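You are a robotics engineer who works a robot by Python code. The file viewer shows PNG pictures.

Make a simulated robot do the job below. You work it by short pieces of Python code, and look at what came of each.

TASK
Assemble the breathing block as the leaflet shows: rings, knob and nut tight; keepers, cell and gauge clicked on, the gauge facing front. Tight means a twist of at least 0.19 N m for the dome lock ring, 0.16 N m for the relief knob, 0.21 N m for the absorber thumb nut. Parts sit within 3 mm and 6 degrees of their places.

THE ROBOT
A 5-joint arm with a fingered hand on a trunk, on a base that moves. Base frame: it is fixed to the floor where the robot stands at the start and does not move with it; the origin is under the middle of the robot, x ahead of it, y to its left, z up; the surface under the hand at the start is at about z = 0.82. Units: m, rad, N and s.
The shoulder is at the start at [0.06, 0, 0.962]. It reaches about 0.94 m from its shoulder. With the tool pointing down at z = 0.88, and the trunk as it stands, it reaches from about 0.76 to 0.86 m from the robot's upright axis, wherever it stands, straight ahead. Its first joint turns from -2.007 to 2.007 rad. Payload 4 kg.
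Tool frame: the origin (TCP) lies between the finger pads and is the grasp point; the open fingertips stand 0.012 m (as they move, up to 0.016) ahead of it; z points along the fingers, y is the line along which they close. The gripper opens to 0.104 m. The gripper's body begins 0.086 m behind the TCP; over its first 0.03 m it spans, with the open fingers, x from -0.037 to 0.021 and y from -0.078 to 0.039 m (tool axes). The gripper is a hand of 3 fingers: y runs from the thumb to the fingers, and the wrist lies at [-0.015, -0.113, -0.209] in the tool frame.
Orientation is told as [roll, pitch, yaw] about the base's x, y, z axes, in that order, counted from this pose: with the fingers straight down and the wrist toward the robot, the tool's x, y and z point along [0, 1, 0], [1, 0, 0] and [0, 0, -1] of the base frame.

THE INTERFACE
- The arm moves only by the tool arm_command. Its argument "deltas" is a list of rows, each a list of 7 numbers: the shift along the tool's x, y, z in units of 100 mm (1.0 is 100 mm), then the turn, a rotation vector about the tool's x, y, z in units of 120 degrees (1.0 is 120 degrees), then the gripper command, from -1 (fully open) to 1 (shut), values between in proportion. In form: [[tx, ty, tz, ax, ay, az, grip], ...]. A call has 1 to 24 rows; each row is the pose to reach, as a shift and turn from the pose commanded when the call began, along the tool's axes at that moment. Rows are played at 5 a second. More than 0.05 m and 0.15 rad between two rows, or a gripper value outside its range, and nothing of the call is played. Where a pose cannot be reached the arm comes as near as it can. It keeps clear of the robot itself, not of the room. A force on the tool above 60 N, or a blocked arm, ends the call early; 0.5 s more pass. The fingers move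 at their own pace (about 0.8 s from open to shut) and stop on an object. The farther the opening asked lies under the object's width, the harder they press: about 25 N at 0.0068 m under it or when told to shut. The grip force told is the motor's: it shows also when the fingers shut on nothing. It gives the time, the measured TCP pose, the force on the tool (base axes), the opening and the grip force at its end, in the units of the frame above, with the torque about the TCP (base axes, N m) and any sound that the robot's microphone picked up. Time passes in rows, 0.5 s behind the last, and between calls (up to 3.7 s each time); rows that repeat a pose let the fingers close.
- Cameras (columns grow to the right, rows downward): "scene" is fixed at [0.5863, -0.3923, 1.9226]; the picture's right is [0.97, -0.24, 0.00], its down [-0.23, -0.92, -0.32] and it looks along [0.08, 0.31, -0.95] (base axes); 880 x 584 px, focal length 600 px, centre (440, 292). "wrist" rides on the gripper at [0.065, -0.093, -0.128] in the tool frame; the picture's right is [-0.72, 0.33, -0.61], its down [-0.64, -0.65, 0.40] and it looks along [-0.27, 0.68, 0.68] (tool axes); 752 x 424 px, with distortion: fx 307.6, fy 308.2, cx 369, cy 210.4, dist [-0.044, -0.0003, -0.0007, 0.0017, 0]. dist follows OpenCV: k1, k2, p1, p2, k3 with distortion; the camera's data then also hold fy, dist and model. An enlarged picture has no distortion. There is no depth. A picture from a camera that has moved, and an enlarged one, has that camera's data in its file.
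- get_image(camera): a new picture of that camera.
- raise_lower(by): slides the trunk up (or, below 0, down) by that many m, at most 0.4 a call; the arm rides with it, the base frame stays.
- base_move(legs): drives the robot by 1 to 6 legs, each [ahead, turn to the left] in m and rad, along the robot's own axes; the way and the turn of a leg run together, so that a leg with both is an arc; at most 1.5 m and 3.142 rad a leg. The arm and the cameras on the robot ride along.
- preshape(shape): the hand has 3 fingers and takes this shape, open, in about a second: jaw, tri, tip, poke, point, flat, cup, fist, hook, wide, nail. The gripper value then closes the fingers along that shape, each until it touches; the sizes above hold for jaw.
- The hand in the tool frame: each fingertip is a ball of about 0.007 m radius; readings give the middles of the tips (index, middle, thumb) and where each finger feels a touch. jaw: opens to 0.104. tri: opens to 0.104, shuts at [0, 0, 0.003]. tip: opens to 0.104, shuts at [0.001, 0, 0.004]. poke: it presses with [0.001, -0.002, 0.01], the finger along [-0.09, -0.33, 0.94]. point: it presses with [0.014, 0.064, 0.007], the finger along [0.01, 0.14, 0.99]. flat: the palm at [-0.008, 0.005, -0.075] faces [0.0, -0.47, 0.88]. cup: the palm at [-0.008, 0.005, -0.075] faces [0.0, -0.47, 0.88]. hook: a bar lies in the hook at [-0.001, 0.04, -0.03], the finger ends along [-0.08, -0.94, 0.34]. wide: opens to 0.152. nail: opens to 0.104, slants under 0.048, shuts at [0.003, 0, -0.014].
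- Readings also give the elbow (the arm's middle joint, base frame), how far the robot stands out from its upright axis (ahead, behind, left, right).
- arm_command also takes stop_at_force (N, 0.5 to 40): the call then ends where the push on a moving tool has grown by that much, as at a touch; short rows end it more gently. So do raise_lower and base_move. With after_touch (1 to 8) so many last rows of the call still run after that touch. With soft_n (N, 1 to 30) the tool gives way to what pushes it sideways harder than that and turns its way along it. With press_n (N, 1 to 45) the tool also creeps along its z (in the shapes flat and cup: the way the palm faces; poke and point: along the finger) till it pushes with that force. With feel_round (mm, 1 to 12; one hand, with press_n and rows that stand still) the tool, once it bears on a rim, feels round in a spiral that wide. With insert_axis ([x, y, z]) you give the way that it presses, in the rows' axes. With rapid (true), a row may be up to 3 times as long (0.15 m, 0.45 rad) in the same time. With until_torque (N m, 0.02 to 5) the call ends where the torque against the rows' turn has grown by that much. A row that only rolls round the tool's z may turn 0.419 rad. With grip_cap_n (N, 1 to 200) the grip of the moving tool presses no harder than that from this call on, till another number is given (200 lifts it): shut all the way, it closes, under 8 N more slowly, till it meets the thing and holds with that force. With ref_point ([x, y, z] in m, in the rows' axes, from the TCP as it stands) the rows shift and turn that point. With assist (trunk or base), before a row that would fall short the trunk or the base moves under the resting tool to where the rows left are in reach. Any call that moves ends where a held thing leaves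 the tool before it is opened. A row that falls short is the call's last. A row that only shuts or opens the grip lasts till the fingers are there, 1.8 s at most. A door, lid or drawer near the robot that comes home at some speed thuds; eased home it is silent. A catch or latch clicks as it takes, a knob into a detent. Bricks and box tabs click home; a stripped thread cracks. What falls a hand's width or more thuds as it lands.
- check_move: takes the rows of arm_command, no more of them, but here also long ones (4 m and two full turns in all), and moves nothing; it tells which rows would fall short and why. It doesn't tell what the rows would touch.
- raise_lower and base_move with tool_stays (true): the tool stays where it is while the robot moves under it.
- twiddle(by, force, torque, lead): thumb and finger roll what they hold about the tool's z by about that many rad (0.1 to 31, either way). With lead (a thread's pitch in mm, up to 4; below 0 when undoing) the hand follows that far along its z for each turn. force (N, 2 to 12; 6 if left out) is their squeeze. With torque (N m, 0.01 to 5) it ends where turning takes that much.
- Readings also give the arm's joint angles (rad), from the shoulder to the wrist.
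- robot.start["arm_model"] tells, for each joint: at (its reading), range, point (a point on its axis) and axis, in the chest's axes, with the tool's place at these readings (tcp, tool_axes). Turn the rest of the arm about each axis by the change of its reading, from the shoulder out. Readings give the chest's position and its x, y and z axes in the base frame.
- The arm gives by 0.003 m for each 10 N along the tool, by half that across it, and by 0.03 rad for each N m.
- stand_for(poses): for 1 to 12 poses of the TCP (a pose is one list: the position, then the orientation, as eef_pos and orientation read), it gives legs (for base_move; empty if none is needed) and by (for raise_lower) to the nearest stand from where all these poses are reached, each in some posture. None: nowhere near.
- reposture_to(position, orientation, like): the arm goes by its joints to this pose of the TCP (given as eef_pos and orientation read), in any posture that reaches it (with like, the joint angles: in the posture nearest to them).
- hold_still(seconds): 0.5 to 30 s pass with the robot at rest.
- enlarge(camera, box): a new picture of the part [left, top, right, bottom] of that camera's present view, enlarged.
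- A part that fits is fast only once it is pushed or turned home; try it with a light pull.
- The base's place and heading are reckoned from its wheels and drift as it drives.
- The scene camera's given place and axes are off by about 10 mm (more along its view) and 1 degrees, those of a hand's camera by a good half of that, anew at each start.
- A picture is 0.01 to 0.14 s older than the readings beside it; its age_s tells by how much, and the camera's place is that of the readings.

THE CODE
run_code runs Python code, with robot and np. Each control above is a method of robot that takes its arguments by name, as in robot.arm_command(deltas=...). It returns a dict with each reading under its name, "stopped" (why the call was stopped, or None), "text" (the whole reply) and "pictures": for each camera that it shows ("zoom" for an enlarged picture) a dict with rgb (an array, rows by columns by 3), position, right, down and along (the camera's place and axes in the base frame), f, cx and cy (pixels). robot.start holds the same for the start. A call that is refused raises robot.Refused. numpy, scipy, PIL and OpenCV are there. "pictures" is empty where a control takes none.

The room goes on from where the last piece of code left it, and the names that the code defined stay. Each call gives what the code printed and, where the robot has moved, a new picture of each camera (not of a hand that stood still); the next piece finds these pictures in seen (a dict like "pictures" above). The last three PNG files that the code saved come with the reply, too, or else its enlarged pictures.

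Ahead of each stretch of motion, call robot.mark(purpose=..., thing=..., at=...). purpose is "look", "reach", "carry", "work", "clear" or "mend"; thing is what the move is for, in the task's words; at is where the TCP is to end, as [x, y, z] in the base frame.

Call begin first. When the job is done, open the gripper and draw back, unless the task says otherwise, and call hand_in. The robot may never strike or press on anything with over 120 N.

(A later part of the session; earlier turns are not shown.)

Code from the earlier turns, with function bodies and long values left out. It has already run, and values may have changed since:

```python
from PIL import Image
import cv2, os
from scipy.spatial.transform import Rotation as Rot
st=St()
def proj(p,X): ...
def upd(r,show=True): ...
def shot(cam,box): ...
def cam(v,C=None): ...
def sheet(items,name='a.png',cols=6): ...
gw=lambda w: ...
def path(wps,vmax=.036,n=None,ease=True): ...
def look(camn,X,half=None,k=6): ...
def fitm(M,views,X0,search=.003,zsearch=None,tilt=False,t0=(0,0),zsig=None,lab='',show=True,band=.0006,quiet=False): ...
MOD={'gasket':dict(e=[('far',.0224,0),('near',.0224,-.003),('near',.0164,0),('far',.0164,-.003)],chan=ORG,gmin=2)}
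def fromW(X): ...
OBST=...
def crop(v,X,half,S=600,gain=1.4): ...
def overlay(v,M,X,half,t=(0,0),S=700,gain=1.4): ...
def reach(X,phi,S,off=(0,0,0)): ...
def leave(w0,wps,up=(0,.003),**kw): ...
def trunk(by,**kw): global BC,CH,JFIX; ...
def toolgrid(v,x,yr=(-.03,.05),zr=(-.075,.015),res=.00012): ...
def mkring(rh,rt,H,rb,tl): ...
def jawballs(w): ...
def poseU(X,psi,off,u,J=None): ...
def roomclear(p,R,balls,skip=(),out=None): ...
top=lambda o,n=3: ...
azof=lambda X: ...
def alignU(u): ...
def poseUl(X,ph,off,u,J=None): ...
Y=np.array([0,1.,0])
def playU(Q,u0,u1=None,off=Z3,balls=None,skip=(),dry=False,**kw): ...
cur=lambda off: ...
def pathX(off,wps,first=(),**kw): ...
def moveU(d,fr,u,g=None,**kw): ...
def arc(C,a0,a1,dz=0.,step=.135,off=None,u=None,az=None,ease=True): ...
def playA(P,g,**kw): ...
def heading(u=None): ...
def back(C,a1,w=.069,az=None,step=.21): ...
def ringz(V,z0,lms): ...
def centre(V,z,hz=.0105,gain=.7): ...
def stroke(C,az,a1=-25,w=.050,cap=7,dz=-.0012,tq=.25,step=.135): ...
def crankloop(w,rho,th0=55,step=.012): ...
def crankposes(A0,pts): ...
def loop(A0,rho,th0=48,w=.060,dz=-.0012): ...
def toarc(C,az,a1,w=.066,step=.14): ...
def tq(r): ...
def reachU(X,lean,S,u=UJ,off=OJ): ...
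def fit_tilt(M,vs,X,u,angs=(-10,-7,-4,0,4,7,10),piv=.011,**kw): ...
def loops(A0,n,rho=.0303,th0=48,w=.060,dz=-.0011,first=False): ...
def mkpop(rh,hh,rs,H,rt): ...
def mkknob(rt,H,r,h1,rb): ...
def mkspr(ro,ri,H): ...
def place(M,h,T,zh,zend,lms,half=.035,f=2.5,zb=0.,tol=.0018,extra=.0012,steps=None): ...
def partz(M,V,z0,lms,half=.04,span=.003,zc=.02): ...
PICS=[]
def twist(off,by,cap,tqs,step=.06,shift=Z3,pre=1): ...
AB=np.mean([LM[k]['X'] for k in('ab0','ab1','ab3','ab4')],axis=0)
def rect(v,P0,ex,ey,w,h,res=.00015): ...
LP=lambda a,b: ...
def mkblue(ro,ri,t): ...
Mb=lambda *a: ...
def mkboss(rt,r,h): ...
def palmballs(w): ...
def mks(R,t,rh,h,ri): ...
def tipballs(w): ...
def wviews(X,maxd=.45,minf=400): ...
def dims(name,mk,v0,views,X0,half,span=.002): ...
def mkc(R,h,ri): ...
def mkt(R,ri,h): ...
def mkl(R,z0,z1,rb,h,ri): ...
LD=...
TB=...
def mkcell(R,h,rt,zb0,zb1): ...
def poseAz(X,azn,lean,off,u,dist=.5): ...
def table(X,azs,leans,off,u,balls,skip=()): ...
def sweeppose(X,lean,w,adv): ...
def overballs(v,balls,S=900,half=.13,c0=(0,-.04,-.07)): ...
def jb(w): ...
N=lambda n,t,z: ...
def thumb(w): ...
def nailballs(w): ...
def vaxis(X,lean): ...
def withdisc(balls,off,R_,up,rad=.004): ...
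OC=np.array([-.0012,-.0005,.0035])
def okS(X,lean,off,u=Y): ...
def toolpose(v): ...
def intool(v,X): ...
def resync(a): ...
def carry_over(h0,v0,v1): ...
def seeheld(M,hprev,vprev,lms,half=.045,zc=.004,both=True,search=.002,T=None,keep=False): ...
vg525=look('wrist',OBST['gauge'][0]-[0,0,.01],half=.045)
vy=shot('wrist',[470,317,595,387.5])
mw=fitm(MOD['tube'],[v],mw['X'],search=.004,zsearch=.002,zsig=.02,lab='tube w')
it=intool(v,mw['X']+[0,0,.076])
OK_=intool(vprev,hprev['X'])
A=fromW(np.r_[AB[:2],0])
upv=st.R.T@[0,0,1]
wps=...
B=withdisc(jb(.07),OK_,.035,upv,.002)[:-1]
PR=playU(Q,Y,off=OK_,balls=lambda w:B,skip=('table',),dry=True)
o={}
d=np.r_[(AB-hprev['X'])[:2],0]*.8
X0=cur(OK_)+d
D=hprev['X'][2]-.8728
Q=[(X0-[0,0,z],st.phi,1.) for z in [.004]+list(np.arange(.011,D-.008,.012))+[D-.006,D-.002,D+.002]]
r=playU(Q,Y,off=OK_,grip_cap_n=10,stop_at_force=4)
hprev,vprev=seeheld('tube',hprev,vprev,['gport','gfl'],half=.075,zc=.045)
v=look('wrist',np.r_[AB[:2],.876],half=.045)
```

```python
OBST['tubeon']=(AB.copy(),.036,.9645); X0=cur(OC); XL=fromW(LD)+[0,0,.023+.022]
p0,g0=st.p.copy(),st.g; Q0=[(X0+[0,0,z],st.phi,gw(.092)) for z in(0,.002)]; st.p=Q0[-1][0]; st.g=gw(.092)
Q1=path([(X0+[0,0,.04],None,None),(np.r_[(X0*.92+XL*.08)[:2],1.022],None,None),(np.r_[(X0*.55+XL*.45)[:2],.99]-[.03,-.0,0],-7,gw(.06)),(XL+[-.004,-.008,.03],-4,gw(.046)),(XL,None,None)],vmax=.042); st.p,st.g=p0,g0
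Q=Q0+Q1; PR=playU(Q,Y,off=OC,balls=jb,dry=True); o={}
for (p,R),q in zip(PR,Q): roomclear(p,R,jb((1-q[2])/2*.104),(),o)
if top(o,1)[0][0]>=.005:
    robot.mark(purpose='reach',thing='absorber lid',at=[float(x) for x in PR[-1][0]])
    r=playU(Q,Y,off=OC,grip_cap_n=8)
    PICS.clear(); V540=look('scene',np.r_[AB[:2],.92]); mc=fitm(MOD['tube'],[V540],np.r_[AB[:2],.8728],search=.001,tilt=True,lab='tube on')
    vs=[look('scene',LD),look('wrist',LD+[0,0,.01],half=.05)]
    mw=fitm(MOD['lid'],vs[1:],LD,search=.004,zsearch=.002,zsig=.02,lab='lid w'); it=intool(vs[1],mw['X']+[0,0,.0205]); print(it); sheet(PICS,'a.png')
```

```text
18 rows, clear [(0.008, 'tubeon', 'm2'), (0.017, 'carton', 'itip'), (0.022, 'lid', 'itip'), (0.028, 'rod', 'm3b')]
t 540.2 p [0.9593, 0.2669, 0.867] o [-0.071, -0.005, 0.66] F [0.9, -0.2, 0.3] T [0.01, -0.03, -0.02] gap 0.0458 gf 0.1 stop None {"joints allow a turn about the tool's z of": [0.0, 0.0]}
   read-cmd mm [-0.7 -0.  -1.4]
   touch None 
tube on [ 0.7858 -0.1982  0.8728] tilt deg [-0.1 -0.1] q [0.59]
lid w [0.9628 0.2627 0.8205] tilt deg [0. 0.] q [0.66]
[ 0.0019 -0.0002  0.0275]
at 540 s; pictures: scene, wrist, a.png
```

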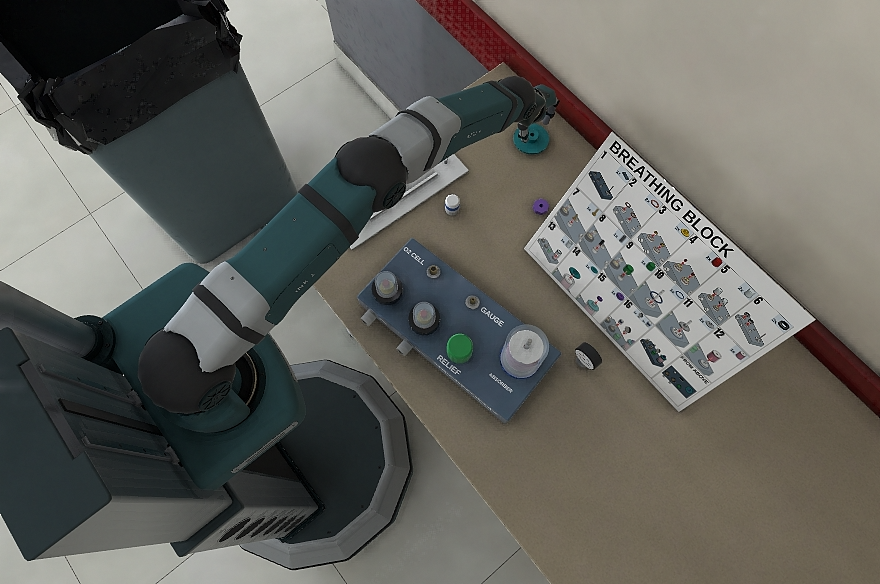

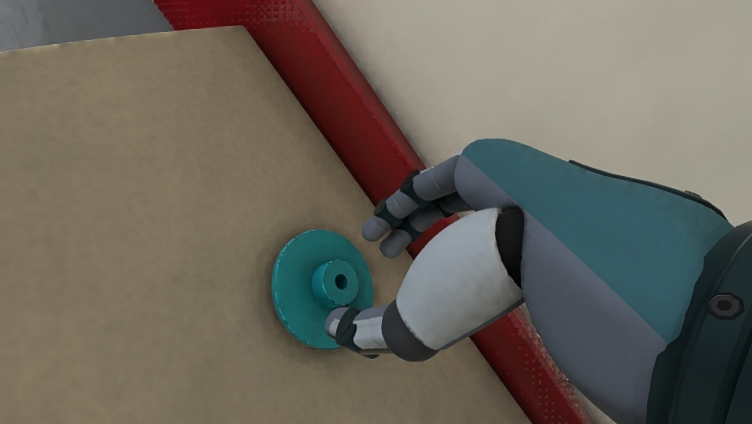

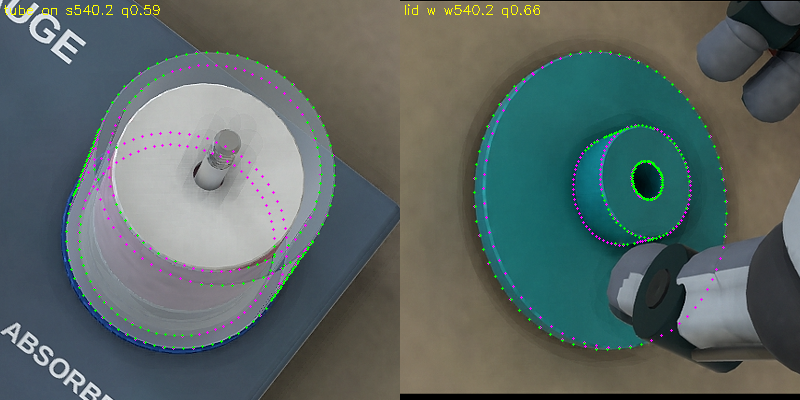

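```python
OL=np.array([-.002,-.001,.0035]); d=st.R@(it-OL); print(d*1e3); X0=cur(OL)
robot.mark(purpose='reach',thing='absorber lid',at=[float(x) for x in st.p+d])
Q=[(X0+d*[a,a,b],st.phi,gw(w)) for a,b,w in((.6,.2,.042),(1,.5,.038),(1,.78,.038),(1,.93,.038),(1,1,.038),(1,1.06,.038))]
r=playU(Q,Y,off=OL,stop_at_force=2.5,grip_cap_n=8); print(r['fingertips'])
PICS.clear(); v=look('wrist',LD+[0,0,.01],half=.05); mw=fitm(MOD['lid'],[v],mw['X'],search=.004,zsearch=.002,zsig=.02,lab='lid w'); it=intool(v,mw['X']+[0,0,.0205]); print(it,mw['q']); sheet(PICS,'a.png')
```

```text
[ -0.6985   2.2657 -24.177 ]
t 541.8 p [0.9596, 0.2677, 0.8441] o [-0.067, -0.006, 0.661] F [-0.7, -0.3, 2.4] T [-0.02, -0.03, -0.01] gap 0.0388 gf 0.0 stop None {'touch': [[0.0099, 0.0276, 0.012], None, None], "joints allow a turn about the tool's z of": [0.0, 0.0]}
   read-cmd mm [ 0.4 -1.5  1.4]
   touch [[0.0099, 0.0276, 0.012], None, None] 
[[0.0058, 0.026, 0.0041], [-0.0107, 0.0257, 0.0038], [-0.0005, -0.0269, 0.0032]]
lid w [0.9647 0.2628 0.8191] tilt deg [0. 0.] q [0.62]
[-0.0022 -0.0005  0.0039] [np.float64(0.6190476190476191)]
at 542 s; pictures: scene, wrist, a.png
```

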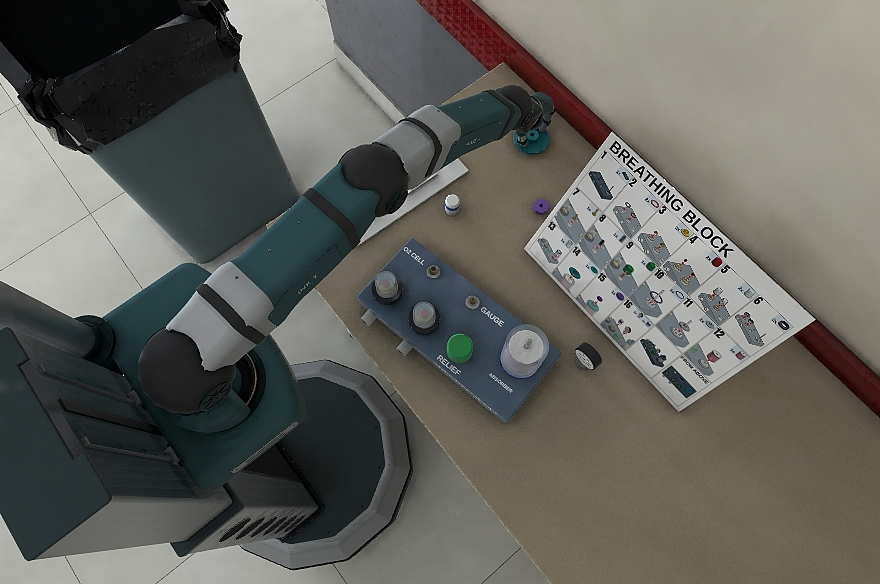

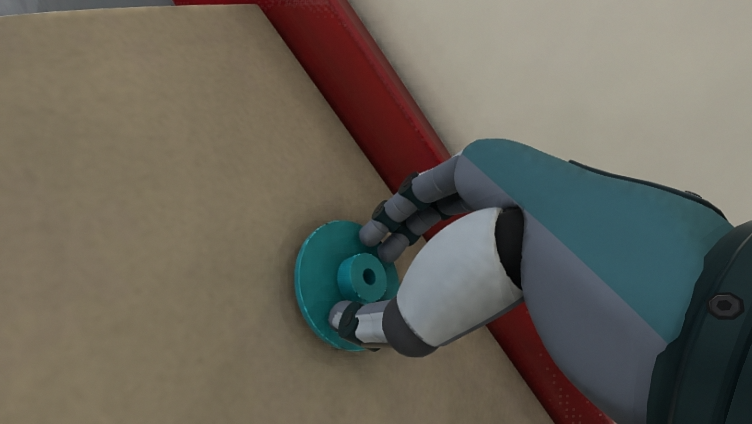

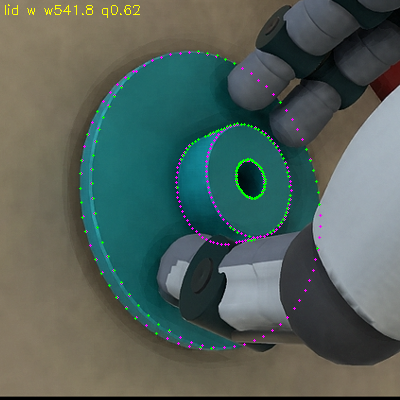

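```python
UL=np.array([0,1,.018]); X0=cur(OL); robot.mark(purpose='carry',thing='absorber lid',at=[float(x) for x in st.p+[0,0,.02]])
r=playU([(X0+[0,0,-.0001],st.phi,1.)]*3,UL,off=OL,grip_cap_n=8); print(r['fingertips'])
if r.get('touch') and r['touch'][2]:
    r=playU([(X0+[0,0,z],st.phi,1.) for z in(.003,.01,.02,.02)],UL,off=OL,grip_cap_n=8); print(r['fingertips'])
    PICS.clear(); X=LD+[0,0,.019]; vs=[look('scene',X),look('wrist',X+[0,0,.01],half=.05)]
    hw=fitm(MOD['lid'],vs[1:],X,search=.004,zsearch=.003,zsig=.02,tilt=True,lab='w'); hs=fitm(MOD['lid'],vs[:1],hw['X'],search=.003,tilt=True,lab='s')
    print('bottom in tool',intool(vs[1],hw['X'])); hprev,vprev=hw,vs[1]; sheet(PICS,'a.png')
```

```text
t 542.9 p [0.9589, 0.2681, 0.8442] o [-0.068, -0.016, 0.661] F [-0.4, -0.4, 3.7] T [-0.05, 0.1, 0.03] gap 0.02 gf 6.6 stop None {'mean force': [-0.52, -0.2, 3.55], 'touch': [[0.0027, 0.0124, 0.0048], [-0.008, 0.0129, 0.0039], [0.0018, -0.0207, 0.0097]], "joints allow a turn about the tool's z of": [0.0, 0.0]}
   read-cmd mm [-0.3 -1.1  1.5]
   touch [[0.0027, 0.0124, 0.0048], [-0.008, 0.0129, 0.0039], [0.0018, -0.0207, 0.0097]] 
[[0.0065, 0.0174, 0.0039], [-0.0107, 0.0183, 0.0045], [-0.0004, -0.0196, 0.0042]]
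t 544.1 p [0.9608, 0.2677, 0.8616] o [-0.071, -0.017, 0.662] F [-0.3, 0.0, -1.2] T [-0.01, -0.01, -0.01] gap 0.0205 gf 7.8 stop None {'touch': [[0.0037, 0.0121, 0.0044], [-0.0079, 0.0129, 0.0039], [0.0, -0.014, 0.0028]], "joints allow a turn about the tool's z of": [0.0, 0.0]}
   read-cmd mm [ 1.6 -1.5 -1.2]
   touch [[0.0037, 0.0121, 0.0044], [-0.0079, 0.0129, 0.0039], [0.0, -0.014, 0.0028]] 
[[0.0058, 0.0156, 0.0037], [-0.0103, 0.0169, 0.0043], [-0.0003, -0.019, 0.0032]]
w [0.9637 0.2627 0.839 ] tilt deg [0.3 1.7] q [0.64]
s [0.9649 0.262  0.839 ] tilt deg [ 0.3 -0.4] q [0.58]
bottom in tool [-0.     -0.0016  0.0236]
at 544 s; pictures: scene, wrist, a.png
```

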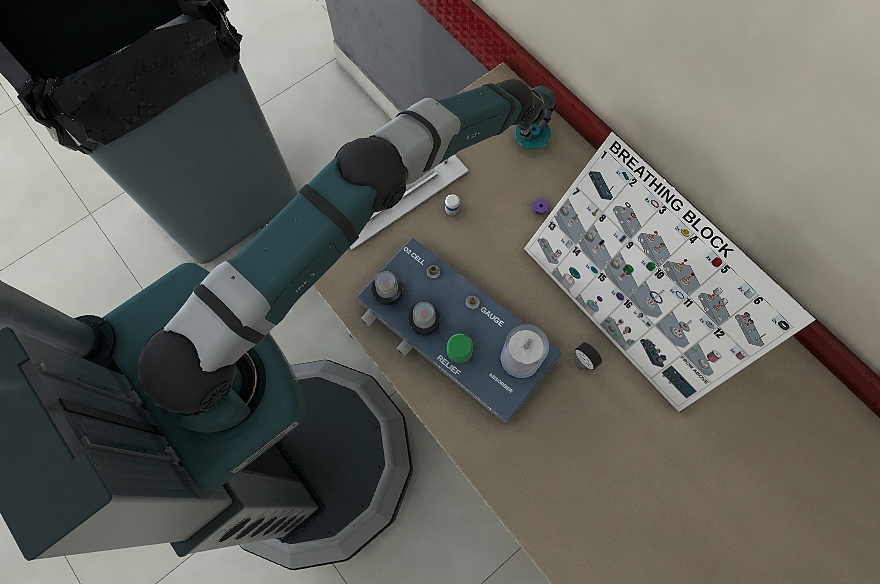

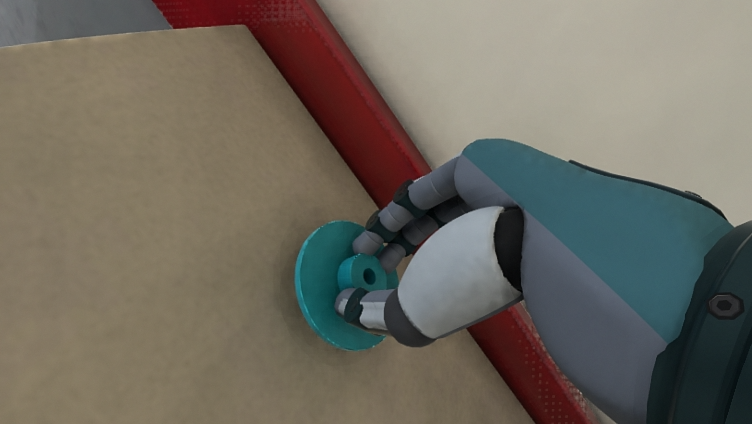

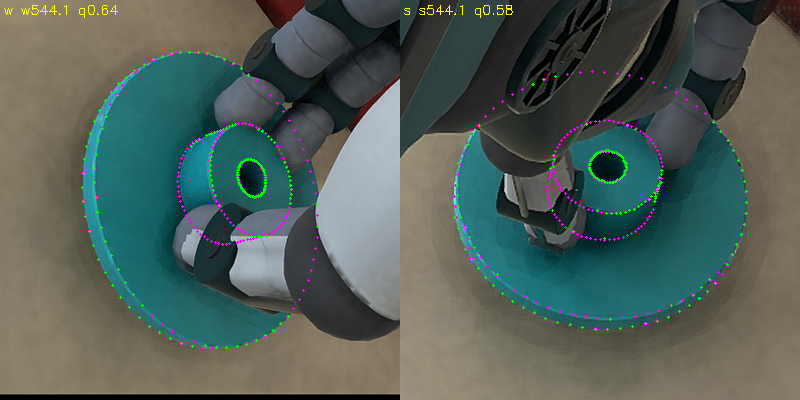

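```python
del OBST['lid']; OK_=intool(vprev,hprev['X']); X0=cur(OK_); A=fromW(np.r_[AB[:2],0]); upv=st.R.T@[0,0,1]
wps=[(X0+[-.025,-.04,.07],None,None),(np.r_[(X0*.22+A*.78)[:2]-[.01,0],1.013],None,None),(np.r_[A[:2],1.015],None,None),(np.r_[A[:2],1.0025],None,None)]
Q=pathX(OK_,wps,vmax=.04); B=withdisc(jb(.026),OK_,.0375,upv,.002)
PR=playU(Q,UL,off=OK_,balls=lambda w:B,skip=('table',),dry=True); o={}
for p,R in PR: roomclear(p,R,B,('table',),o)
if top(o,1)[0][0]>.005:
    robot.mark(purpose='carry',thing='absorber lid',at=[float(x) for x in PR[-1][0]])
    r=playU(Q,UL,off=OK_,grip_cap_n=8); print(r['fingertips'])
    hprev,vprev=seeheld('lid',hprev,vprev,['gport','gfl'],half=.05,zc=.01); sheet(PICS,'a.png',cols=5); print(intool(vprev,hprev['X']))
```

```text
16 rows, clear [(0.007, 'rod', 'part'), (0.027, 'leaflet', 'part'), (0.038, 'tubeon', 'part'), (0.048, 'carton', 'part')]
t 547.8 p [0.787, -0.1958, 1.0248] o [-0.071, -0.018, -0.007] F [0.0, 0.3, -0.7] T [-0.01, -0.02, -0.02] gap 0.0205 gf 7.5 stop None {'touch': [[0.0046, 0.0117, 0.0042], [-0.008, 0.0135, 0.0039], [0.0002, -0.0134, 0.0026]], "joints allow a turn about the tool's z of": [0.0, 0.0]}
   read-cmd mm [-0.4 -1.3 -1.3]
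   touch [[0.0046, 0.0117, 0.0042], [-0.008, 0.0135, 0.0039], [0.0002, -0.0134, 0.0026]] 
[[0.0058, 0.0156, 0.0037], [-0.0103, 0.0169, 0.0043], [-0.0003, -0.019, 0.0032]]
reg [-0.2  0.2  0.   0.2  0.2  0. ] [('gport', np.float64(0.03)), ('gfl', np.float64(0.03))]
  true-cmd mm [-0.6 -1.1 -1.3]
w [ 0.7849 -0.1985  1.0025] tilt deg [1.3 1.2] q [0.64]
lid [ 0.7854 -0.1991  1.002 ] tilt deg [0.4 0.7] q [0.44 0.62]
  off the target mm [-0.23 -0.91]
[-0.001  -0.0008  0.0243]
at 548 s; pictures: scene, wrist, a.png
```

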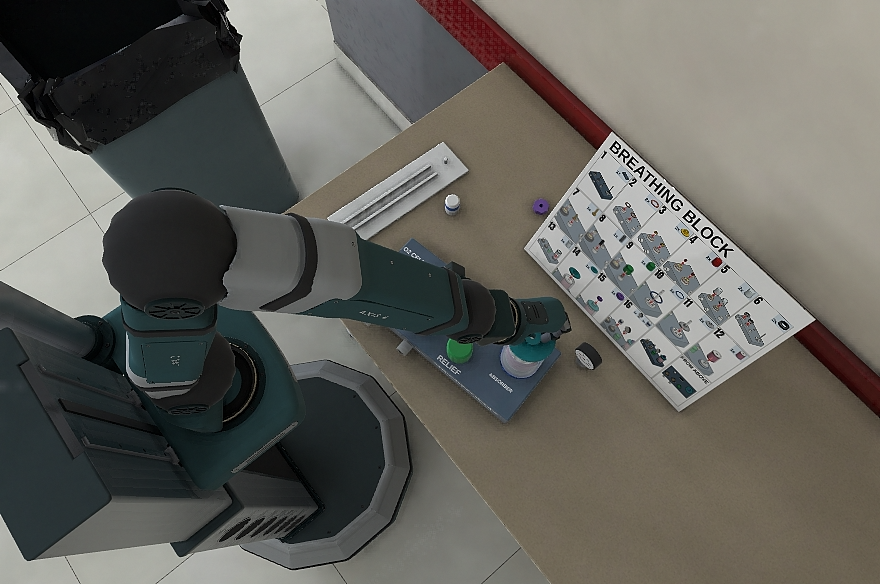

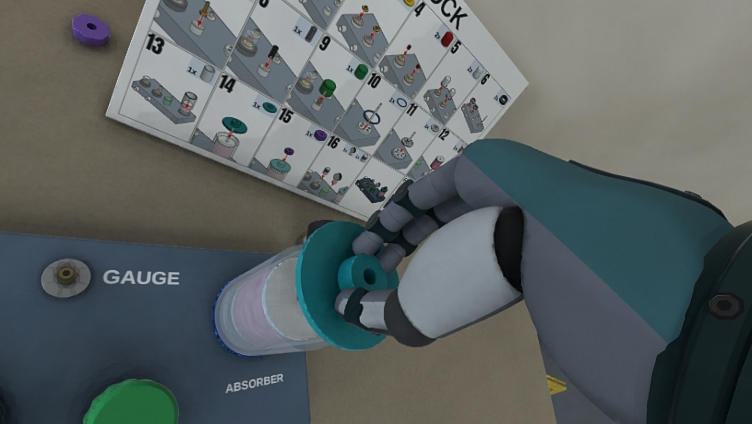

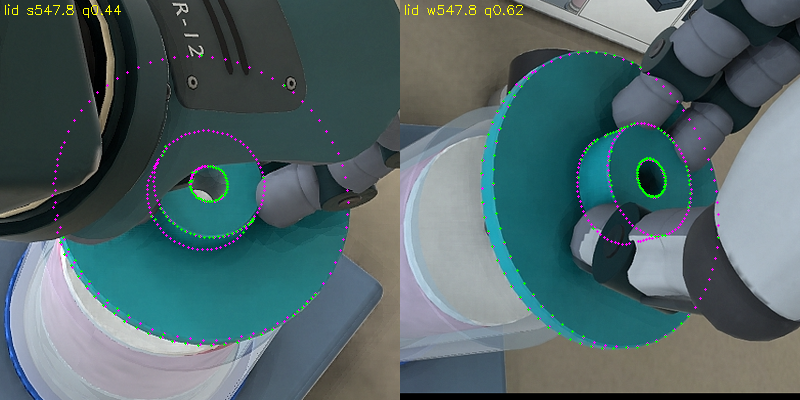

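```python
d=np.r_[(AB-hprev['X'])[:2],0]*.9; X0=cur(OK_); D=hprev['X'][2]-.9584
robot.mark(purpose='carry',thing='absorber lid',at=[float(x) for x in st.p+d-[0,0,D]])
Q=[(X0+d*a-[0,0,z],st.phi,1.) for a,z in((.8,.002),(1,.005),(1,.008),(1,.013),(1,.022),(1,.031),(1,D-.006),(1,D-.002),(1,D+.002))]
r=playU(Q,UL,off=OK_,grip_cap_n=8,stop_at_force=4); print(r['stopped'])
hprev,vprev=seeheld('lid',hprev,vprev,['gport','gfl'],half=.05,zc=.01)
sheet(PICS,'a.png',cols=5); Image.fromarray(crop(vprev,np.r_[AB[:2],.965],.045,S=900)).save('b.png')
```

```text
t 549.2 p [0.7884, -0.1953, 1.0184] o [-0.067, -0.016, -0.007] F [-1.3, 0.5, 0.1] T [0.01, 0.01, -0.01] gap 0.0201 gf 7.9 stop stopped in row 4: the force on the tool changed by as much as was asked; the commanded pose now lies on the row's line, as far along as the tool got {'touch': [[0.0044, 0.0112, 0.0037], [-0.0079, 0.0117, 0.0035], [-0.0003, -0.014, 0.0042]], "joints allow a turn about the tool's z of": [0.0, 0.0], 'stopped in row 4': "the force on the tool changed by as much as was asked; the commanded pose now lies on the row's line, as far along as the tool got"}
   touch [[0.0044, 0.0112, 0.0037], [-0.0079, 0.0117, 0.0035], [-0.0003, -0.014, 0.0042]] 
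stopped in row 4: the force on the tool changed by as much as was asked; the commanded pose now lies on the row's line, as far along as the tool got
reg [-0.1  1.   0.   0.6  0.3 -0.1] [('gport', np.float64(0.05)), ('gfl', np.float64(0.06))]
  true-cmd mm [-0.1  1.   0. ]
w [ 0.7852 -0.1981  0.9958] tilt deg [1.8 1.2] q [0.62]
lid [ 0.7859 -0.1988  0.9952] tilt deg [0.9 0.6] q [0.4  0.61]
  off the target mm [ 0.23 -0.53]
at 549 s; pictures: scene, wrist, a.png, b.png
```

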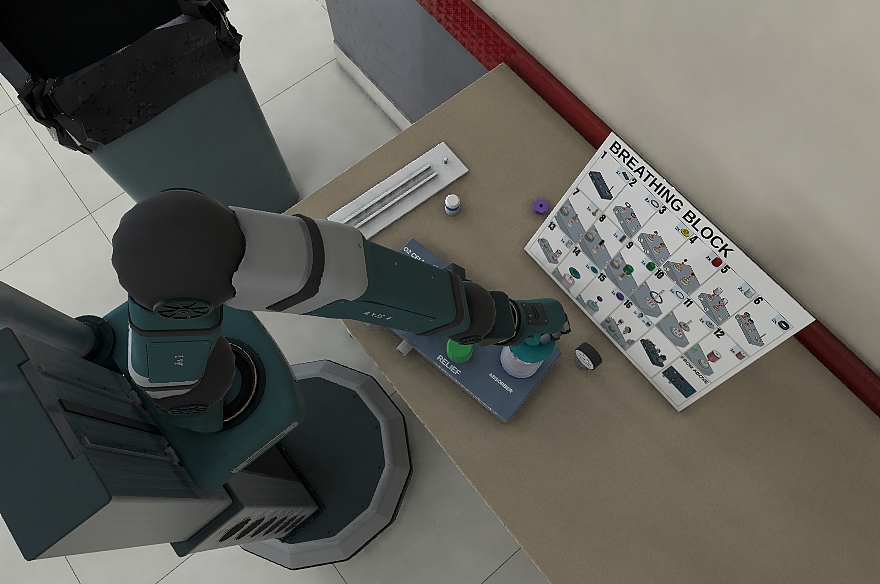

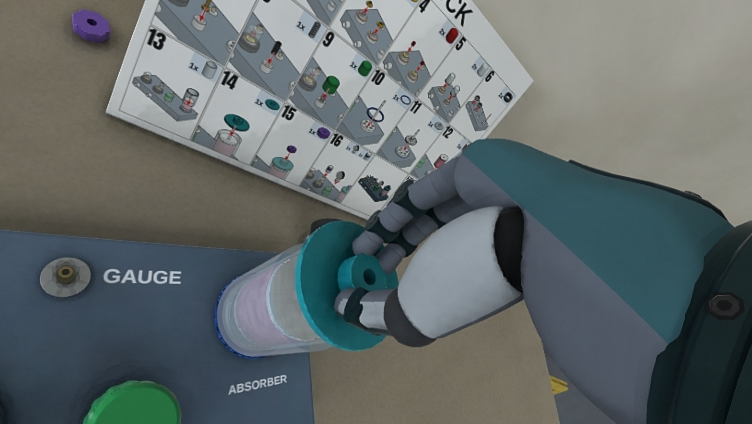

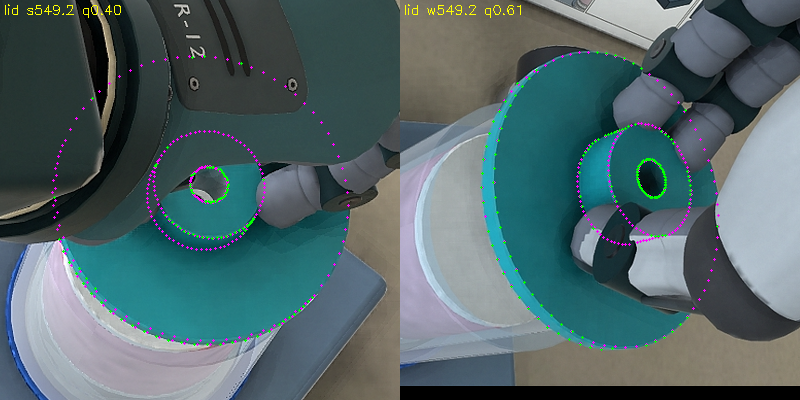

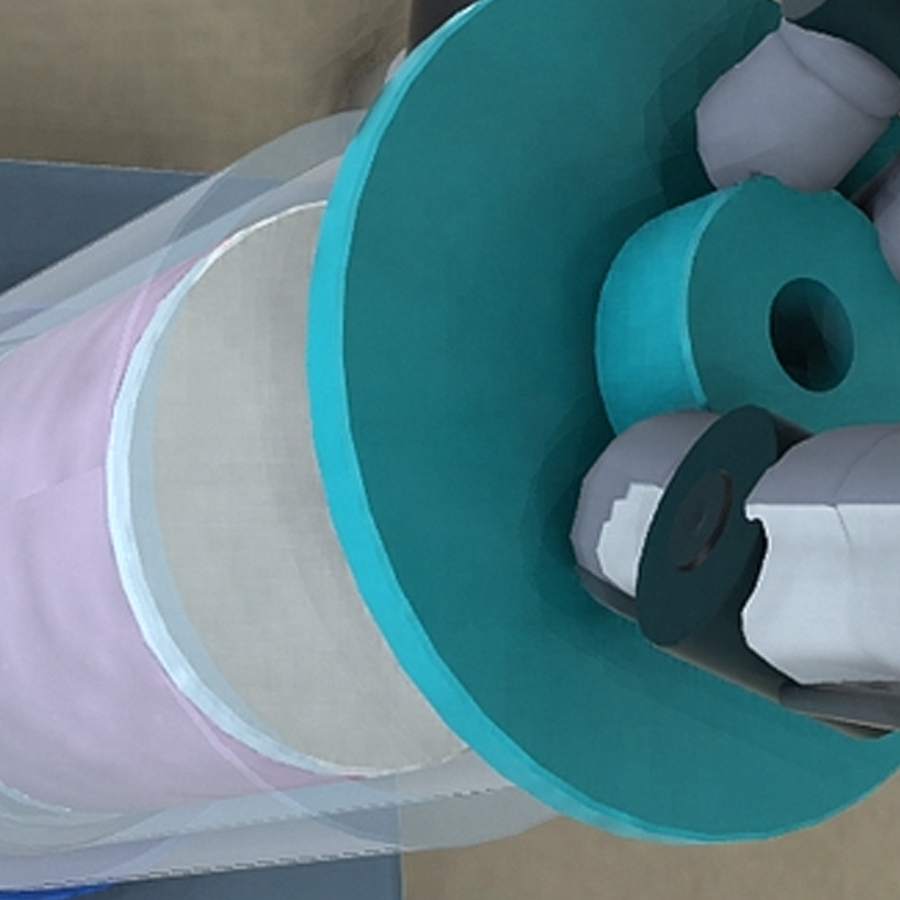

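```python
v=look('scene',np.r_[AB[:2],1.005]); M=dict(e=[('all',.003,0)]); Xr=np.r_[AB[:2],.9955]
im=overlay(v,M,Xr,.012,S=900,gain=1.5); c=cam(v); m_=proj(c,Xr)[0]; k=450/(.012*c['f']/((Xr-c['position'])@c['along']))
th=np.linspace(0,2*np.pi,80); Rt=Rot.from_rotvec([*hprev['t'],0]).as_matrix()
for z,col in((0,(0,255,0)),(.023,(255,255,0))):
    for a in (proj(c,hprev['X']+np.c_[.0047*np.cos(th),.0047*np.sin(th),np.full(80,z)]@Rt.T)-m_)*k+450: cv2.circle(im,(int(a[0]),int(a[1])),1,col,-1)
for e_,nm in(([.003,0,0],'x'),([0,.003,0],'y')):
    a=(proj(c,Xr+np.array(e_)+[-.007,-.007,0])[0]-m_)*k+450; b=(proj(c,Xr+[-.007,-.007,0])[0]-m_)*k+450; cv2.line(im,tuple(b.astype(int)),tuple(a.astype(int)),(255,0,0),1); cv2.putText(im,nm,tuple(a.astype(int)),0,.6,(255,0,0),1)
Image.fromarray(np.hstack([im,crop(v,Xr,.012,S=900,gain=1.5)])).save('a.png')
r=upd(robot.hold_still(seconds=.5))
```

```text
t 549.7 p [0.7884, -0.1953, 1.0185] o [-0.067, -0.016, -0.007] F [-0.1, 0.1, -0.4] T [0.01, 0.02, 0.02] gap 0.0201 gf 8.0 stop None {'mean force': [-0.62, 0.21, -0.7], 'touch': [[0.0033, 0.0126, 0.0039], [-0.008, 0.0125, 0.004], [-0.0005, -0.0141, 0.0035]]}
at 550 s; pictures: scene, wrist, a.png
```

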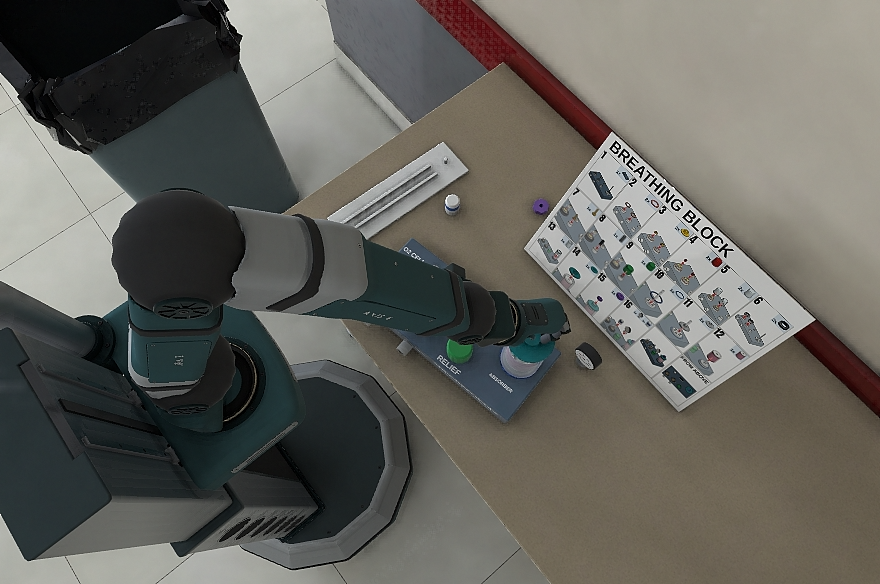

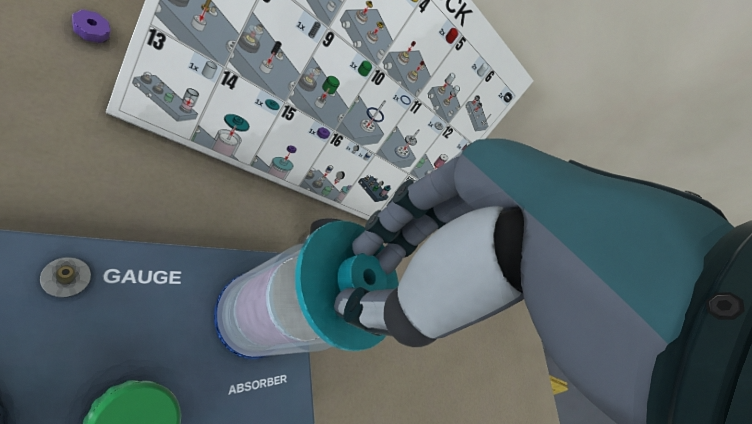

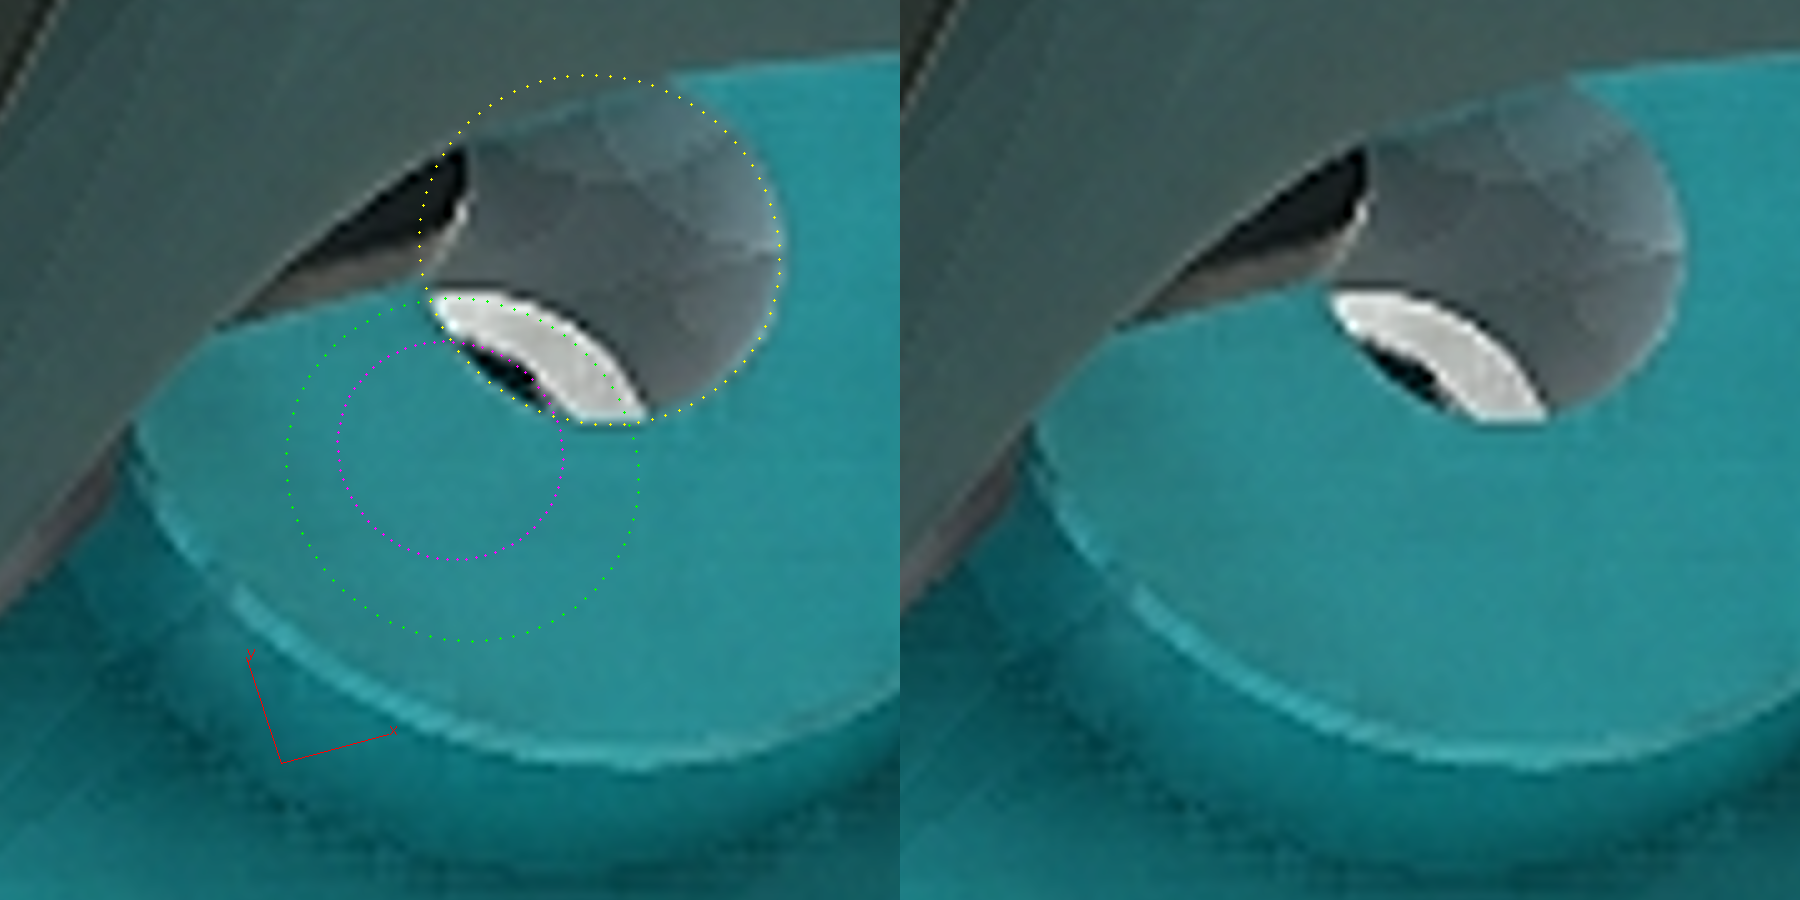

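```python
X0=cur(OK_); d=np.array([-.0005,.0005,0]); D=hprev['X'][2]-.9584
Q=[(X0+d*a-[0,0,z],st.phi,1.) for a,z in((1,-.0008),(1,.001),(1,.004),(1,.012),(1,.022),(1,D-.006),(1,D-.002),(1,D+.002))]
r=playU(Q,UL,off=OK_,grip_cap_n=8,stop_at_force=4); print(r['stopped'])
hprev,vprev=seeheld('lid',hprev,vprev,['gport','gfl'],half=.05,zc=.01)
sheet(PICS,'a.png',cols=5); Image.fromarray(crop(vprev,np.r_[AB[:2],.965],.045,S=900)).save('b.png')
```

```text
t 551.7 p [0.7871, -0.194, 1.0014] o [-0.067, -0.016, -0.007] F [-0.4, -0.3, -0.3] T [-0.04, 0.0, 0.04] gap 0.0206 gf 8.1 stop stopped in row 6: the force on the tool changed by as much as was asked; the commanded pose now lies on the row's line, as far along as the tool got {'touch': [[0.0031, 0.0108, 0.0036], [-0.0079, 0.0124, 0.004], [-0.0002, -0.0144, 0.0036]], "joints allow a turn about the tool's z of": [0.0, 0.0], 'stopped in row 6': "the force on the tool changed by as much as was asked; the commanded pose now lies on the row's line, as far along as the tool got"}
   touch [[0.0031, 0.0108, 0.0036], [-0.0079, 0.0124, 0.004], [-0.0002, -0.0144, 0.0036]] 
stopped in row 6: the force on the tool changed by as much as was asked; the commanded pose now lies on the row's line, as far along as the tool got
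reg [-0.1  0.8  0.   0.5  0.2 -0.1] [('gport', np.float64(0.04)), ('gfl', np.float64(0.04))]
  true-cmd mm [-0.1  0.8  0. ]
w [ 0.7849 -0.1975  0.9782] tilt deg [2.  0.8] q [0.61]
lid [ 0.7854 -0.1982  0.9775] tilt deg [1.5 0.6] q [0.36 0.61]
  off the target mm [-0.21  0.02]
at 552 s; pictures: scene, wrist, a.png, b.png
```

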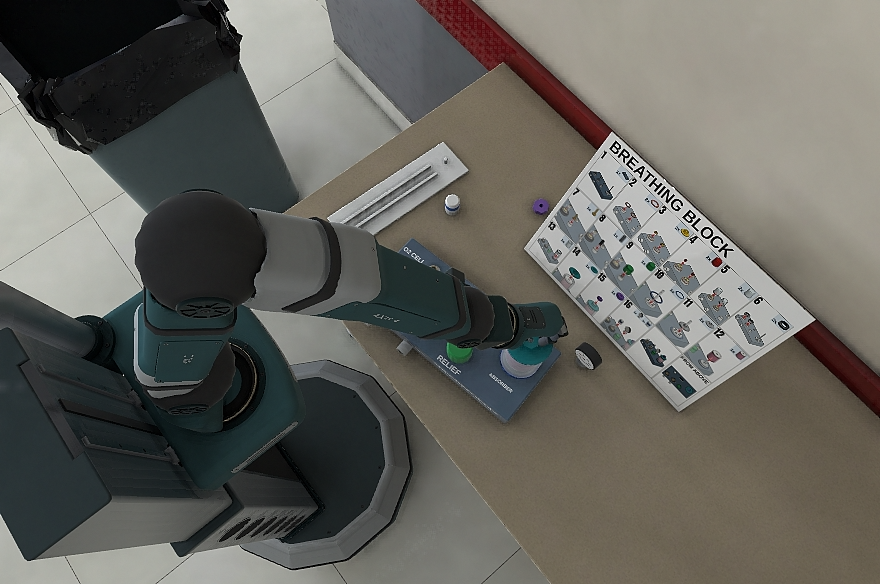

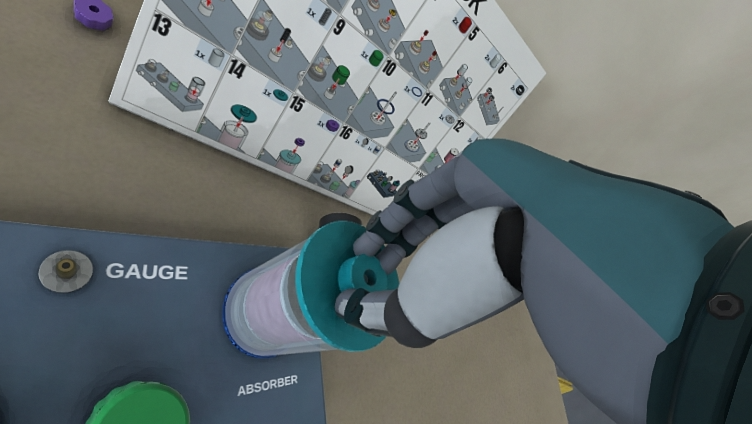

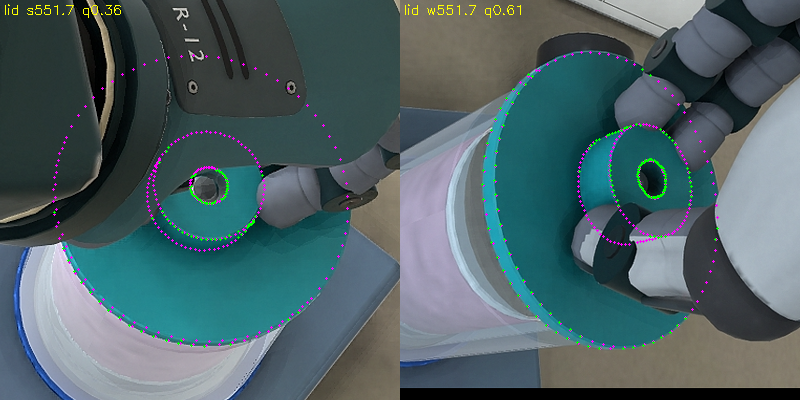

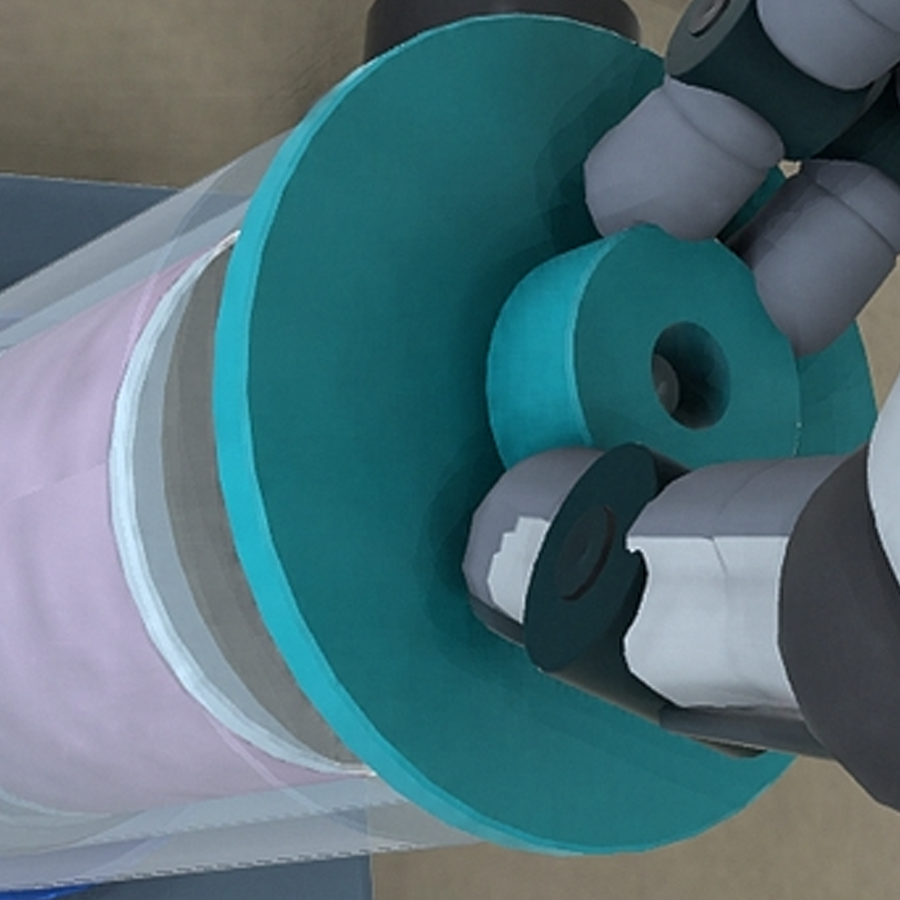

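```python
X0=cur(OK_); d=np.array([.0003,-.0005,0]); D=hprev['X'][2]-.9584; ph=st.phi-np.radians(1.0)
Q=[(X0+d*a-[0,0,z],ph,1.) for a,z in((1,-.0008),(1,.001),(1,.004),(1,.009),(1,D-.006),(1,D-.002),(1,D+.002))]
r=playU(Q,UL,off=OK_,grip_cap_n=8,stop_at_force=4); print(r['stopped'])
hprev,vprev=seeheld('lid',hprev,vprev,['gport','gfl'],half=.05,zc=.01)
sheet(PICS,'a.png',cols=5); Image.fromarray(crop(vprev,np.r_[AB[:2],.965],.045,S=900)).save('b.png')
```

```text
t 553.9 p [0.787, -0.1941, 0.9834] o [-0.086, -0.021, 0.021] F [-0.4, -0.1, 0.8] T [0.05, 0.05, 0.01] gap 0.0206 gf 7.3 stop stopped in row 7: the force on the tool changed by as much as was asked; the commanded pose now lies on the row's line, as far along as the tool got {'touch': [[0.0024, 0.0109, 0.0034], [-0.0074, 0.0115, 0.0037], [0.0006, -0.0155, 0.0046]], "joints allow a turn about the tool's z of": [0.0, 0.0], 'stopped in row 7': "the force on the tool changed by as much as was asked; the commanded pose now lies on the row's line, as far along as the tool got"}
   touch [[0.0024, 0.0109, 0.0034], [-0.0074, 0.0115, 0.0037], [0.0006, -0.0155, 0.0046]] 
stopped in row 7: the force on the tool changed by as much as was asked; the commanded pose now lies on the row's line, as far along as the tool got
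reg [ 0.2  1.   0.1  0.5  0.2 -0.2] [('gport', np.float64(0.04)), ('gfl', np.float64(0.04))]
  true-cmd mm [0.2 1.  0.1]
w [ 0.7854 -0.1977  0.9598] tilt deg [0.9 0. ] q [0.52]
lid [ 0.7858 -0.1981  0.9593] tilt deg [ 0.9 -0.2] q [0.25 0.49]
  off the target mm [0.16 0.11]
at 554 s; pictures: scene, wrist, a.png, b.png
```

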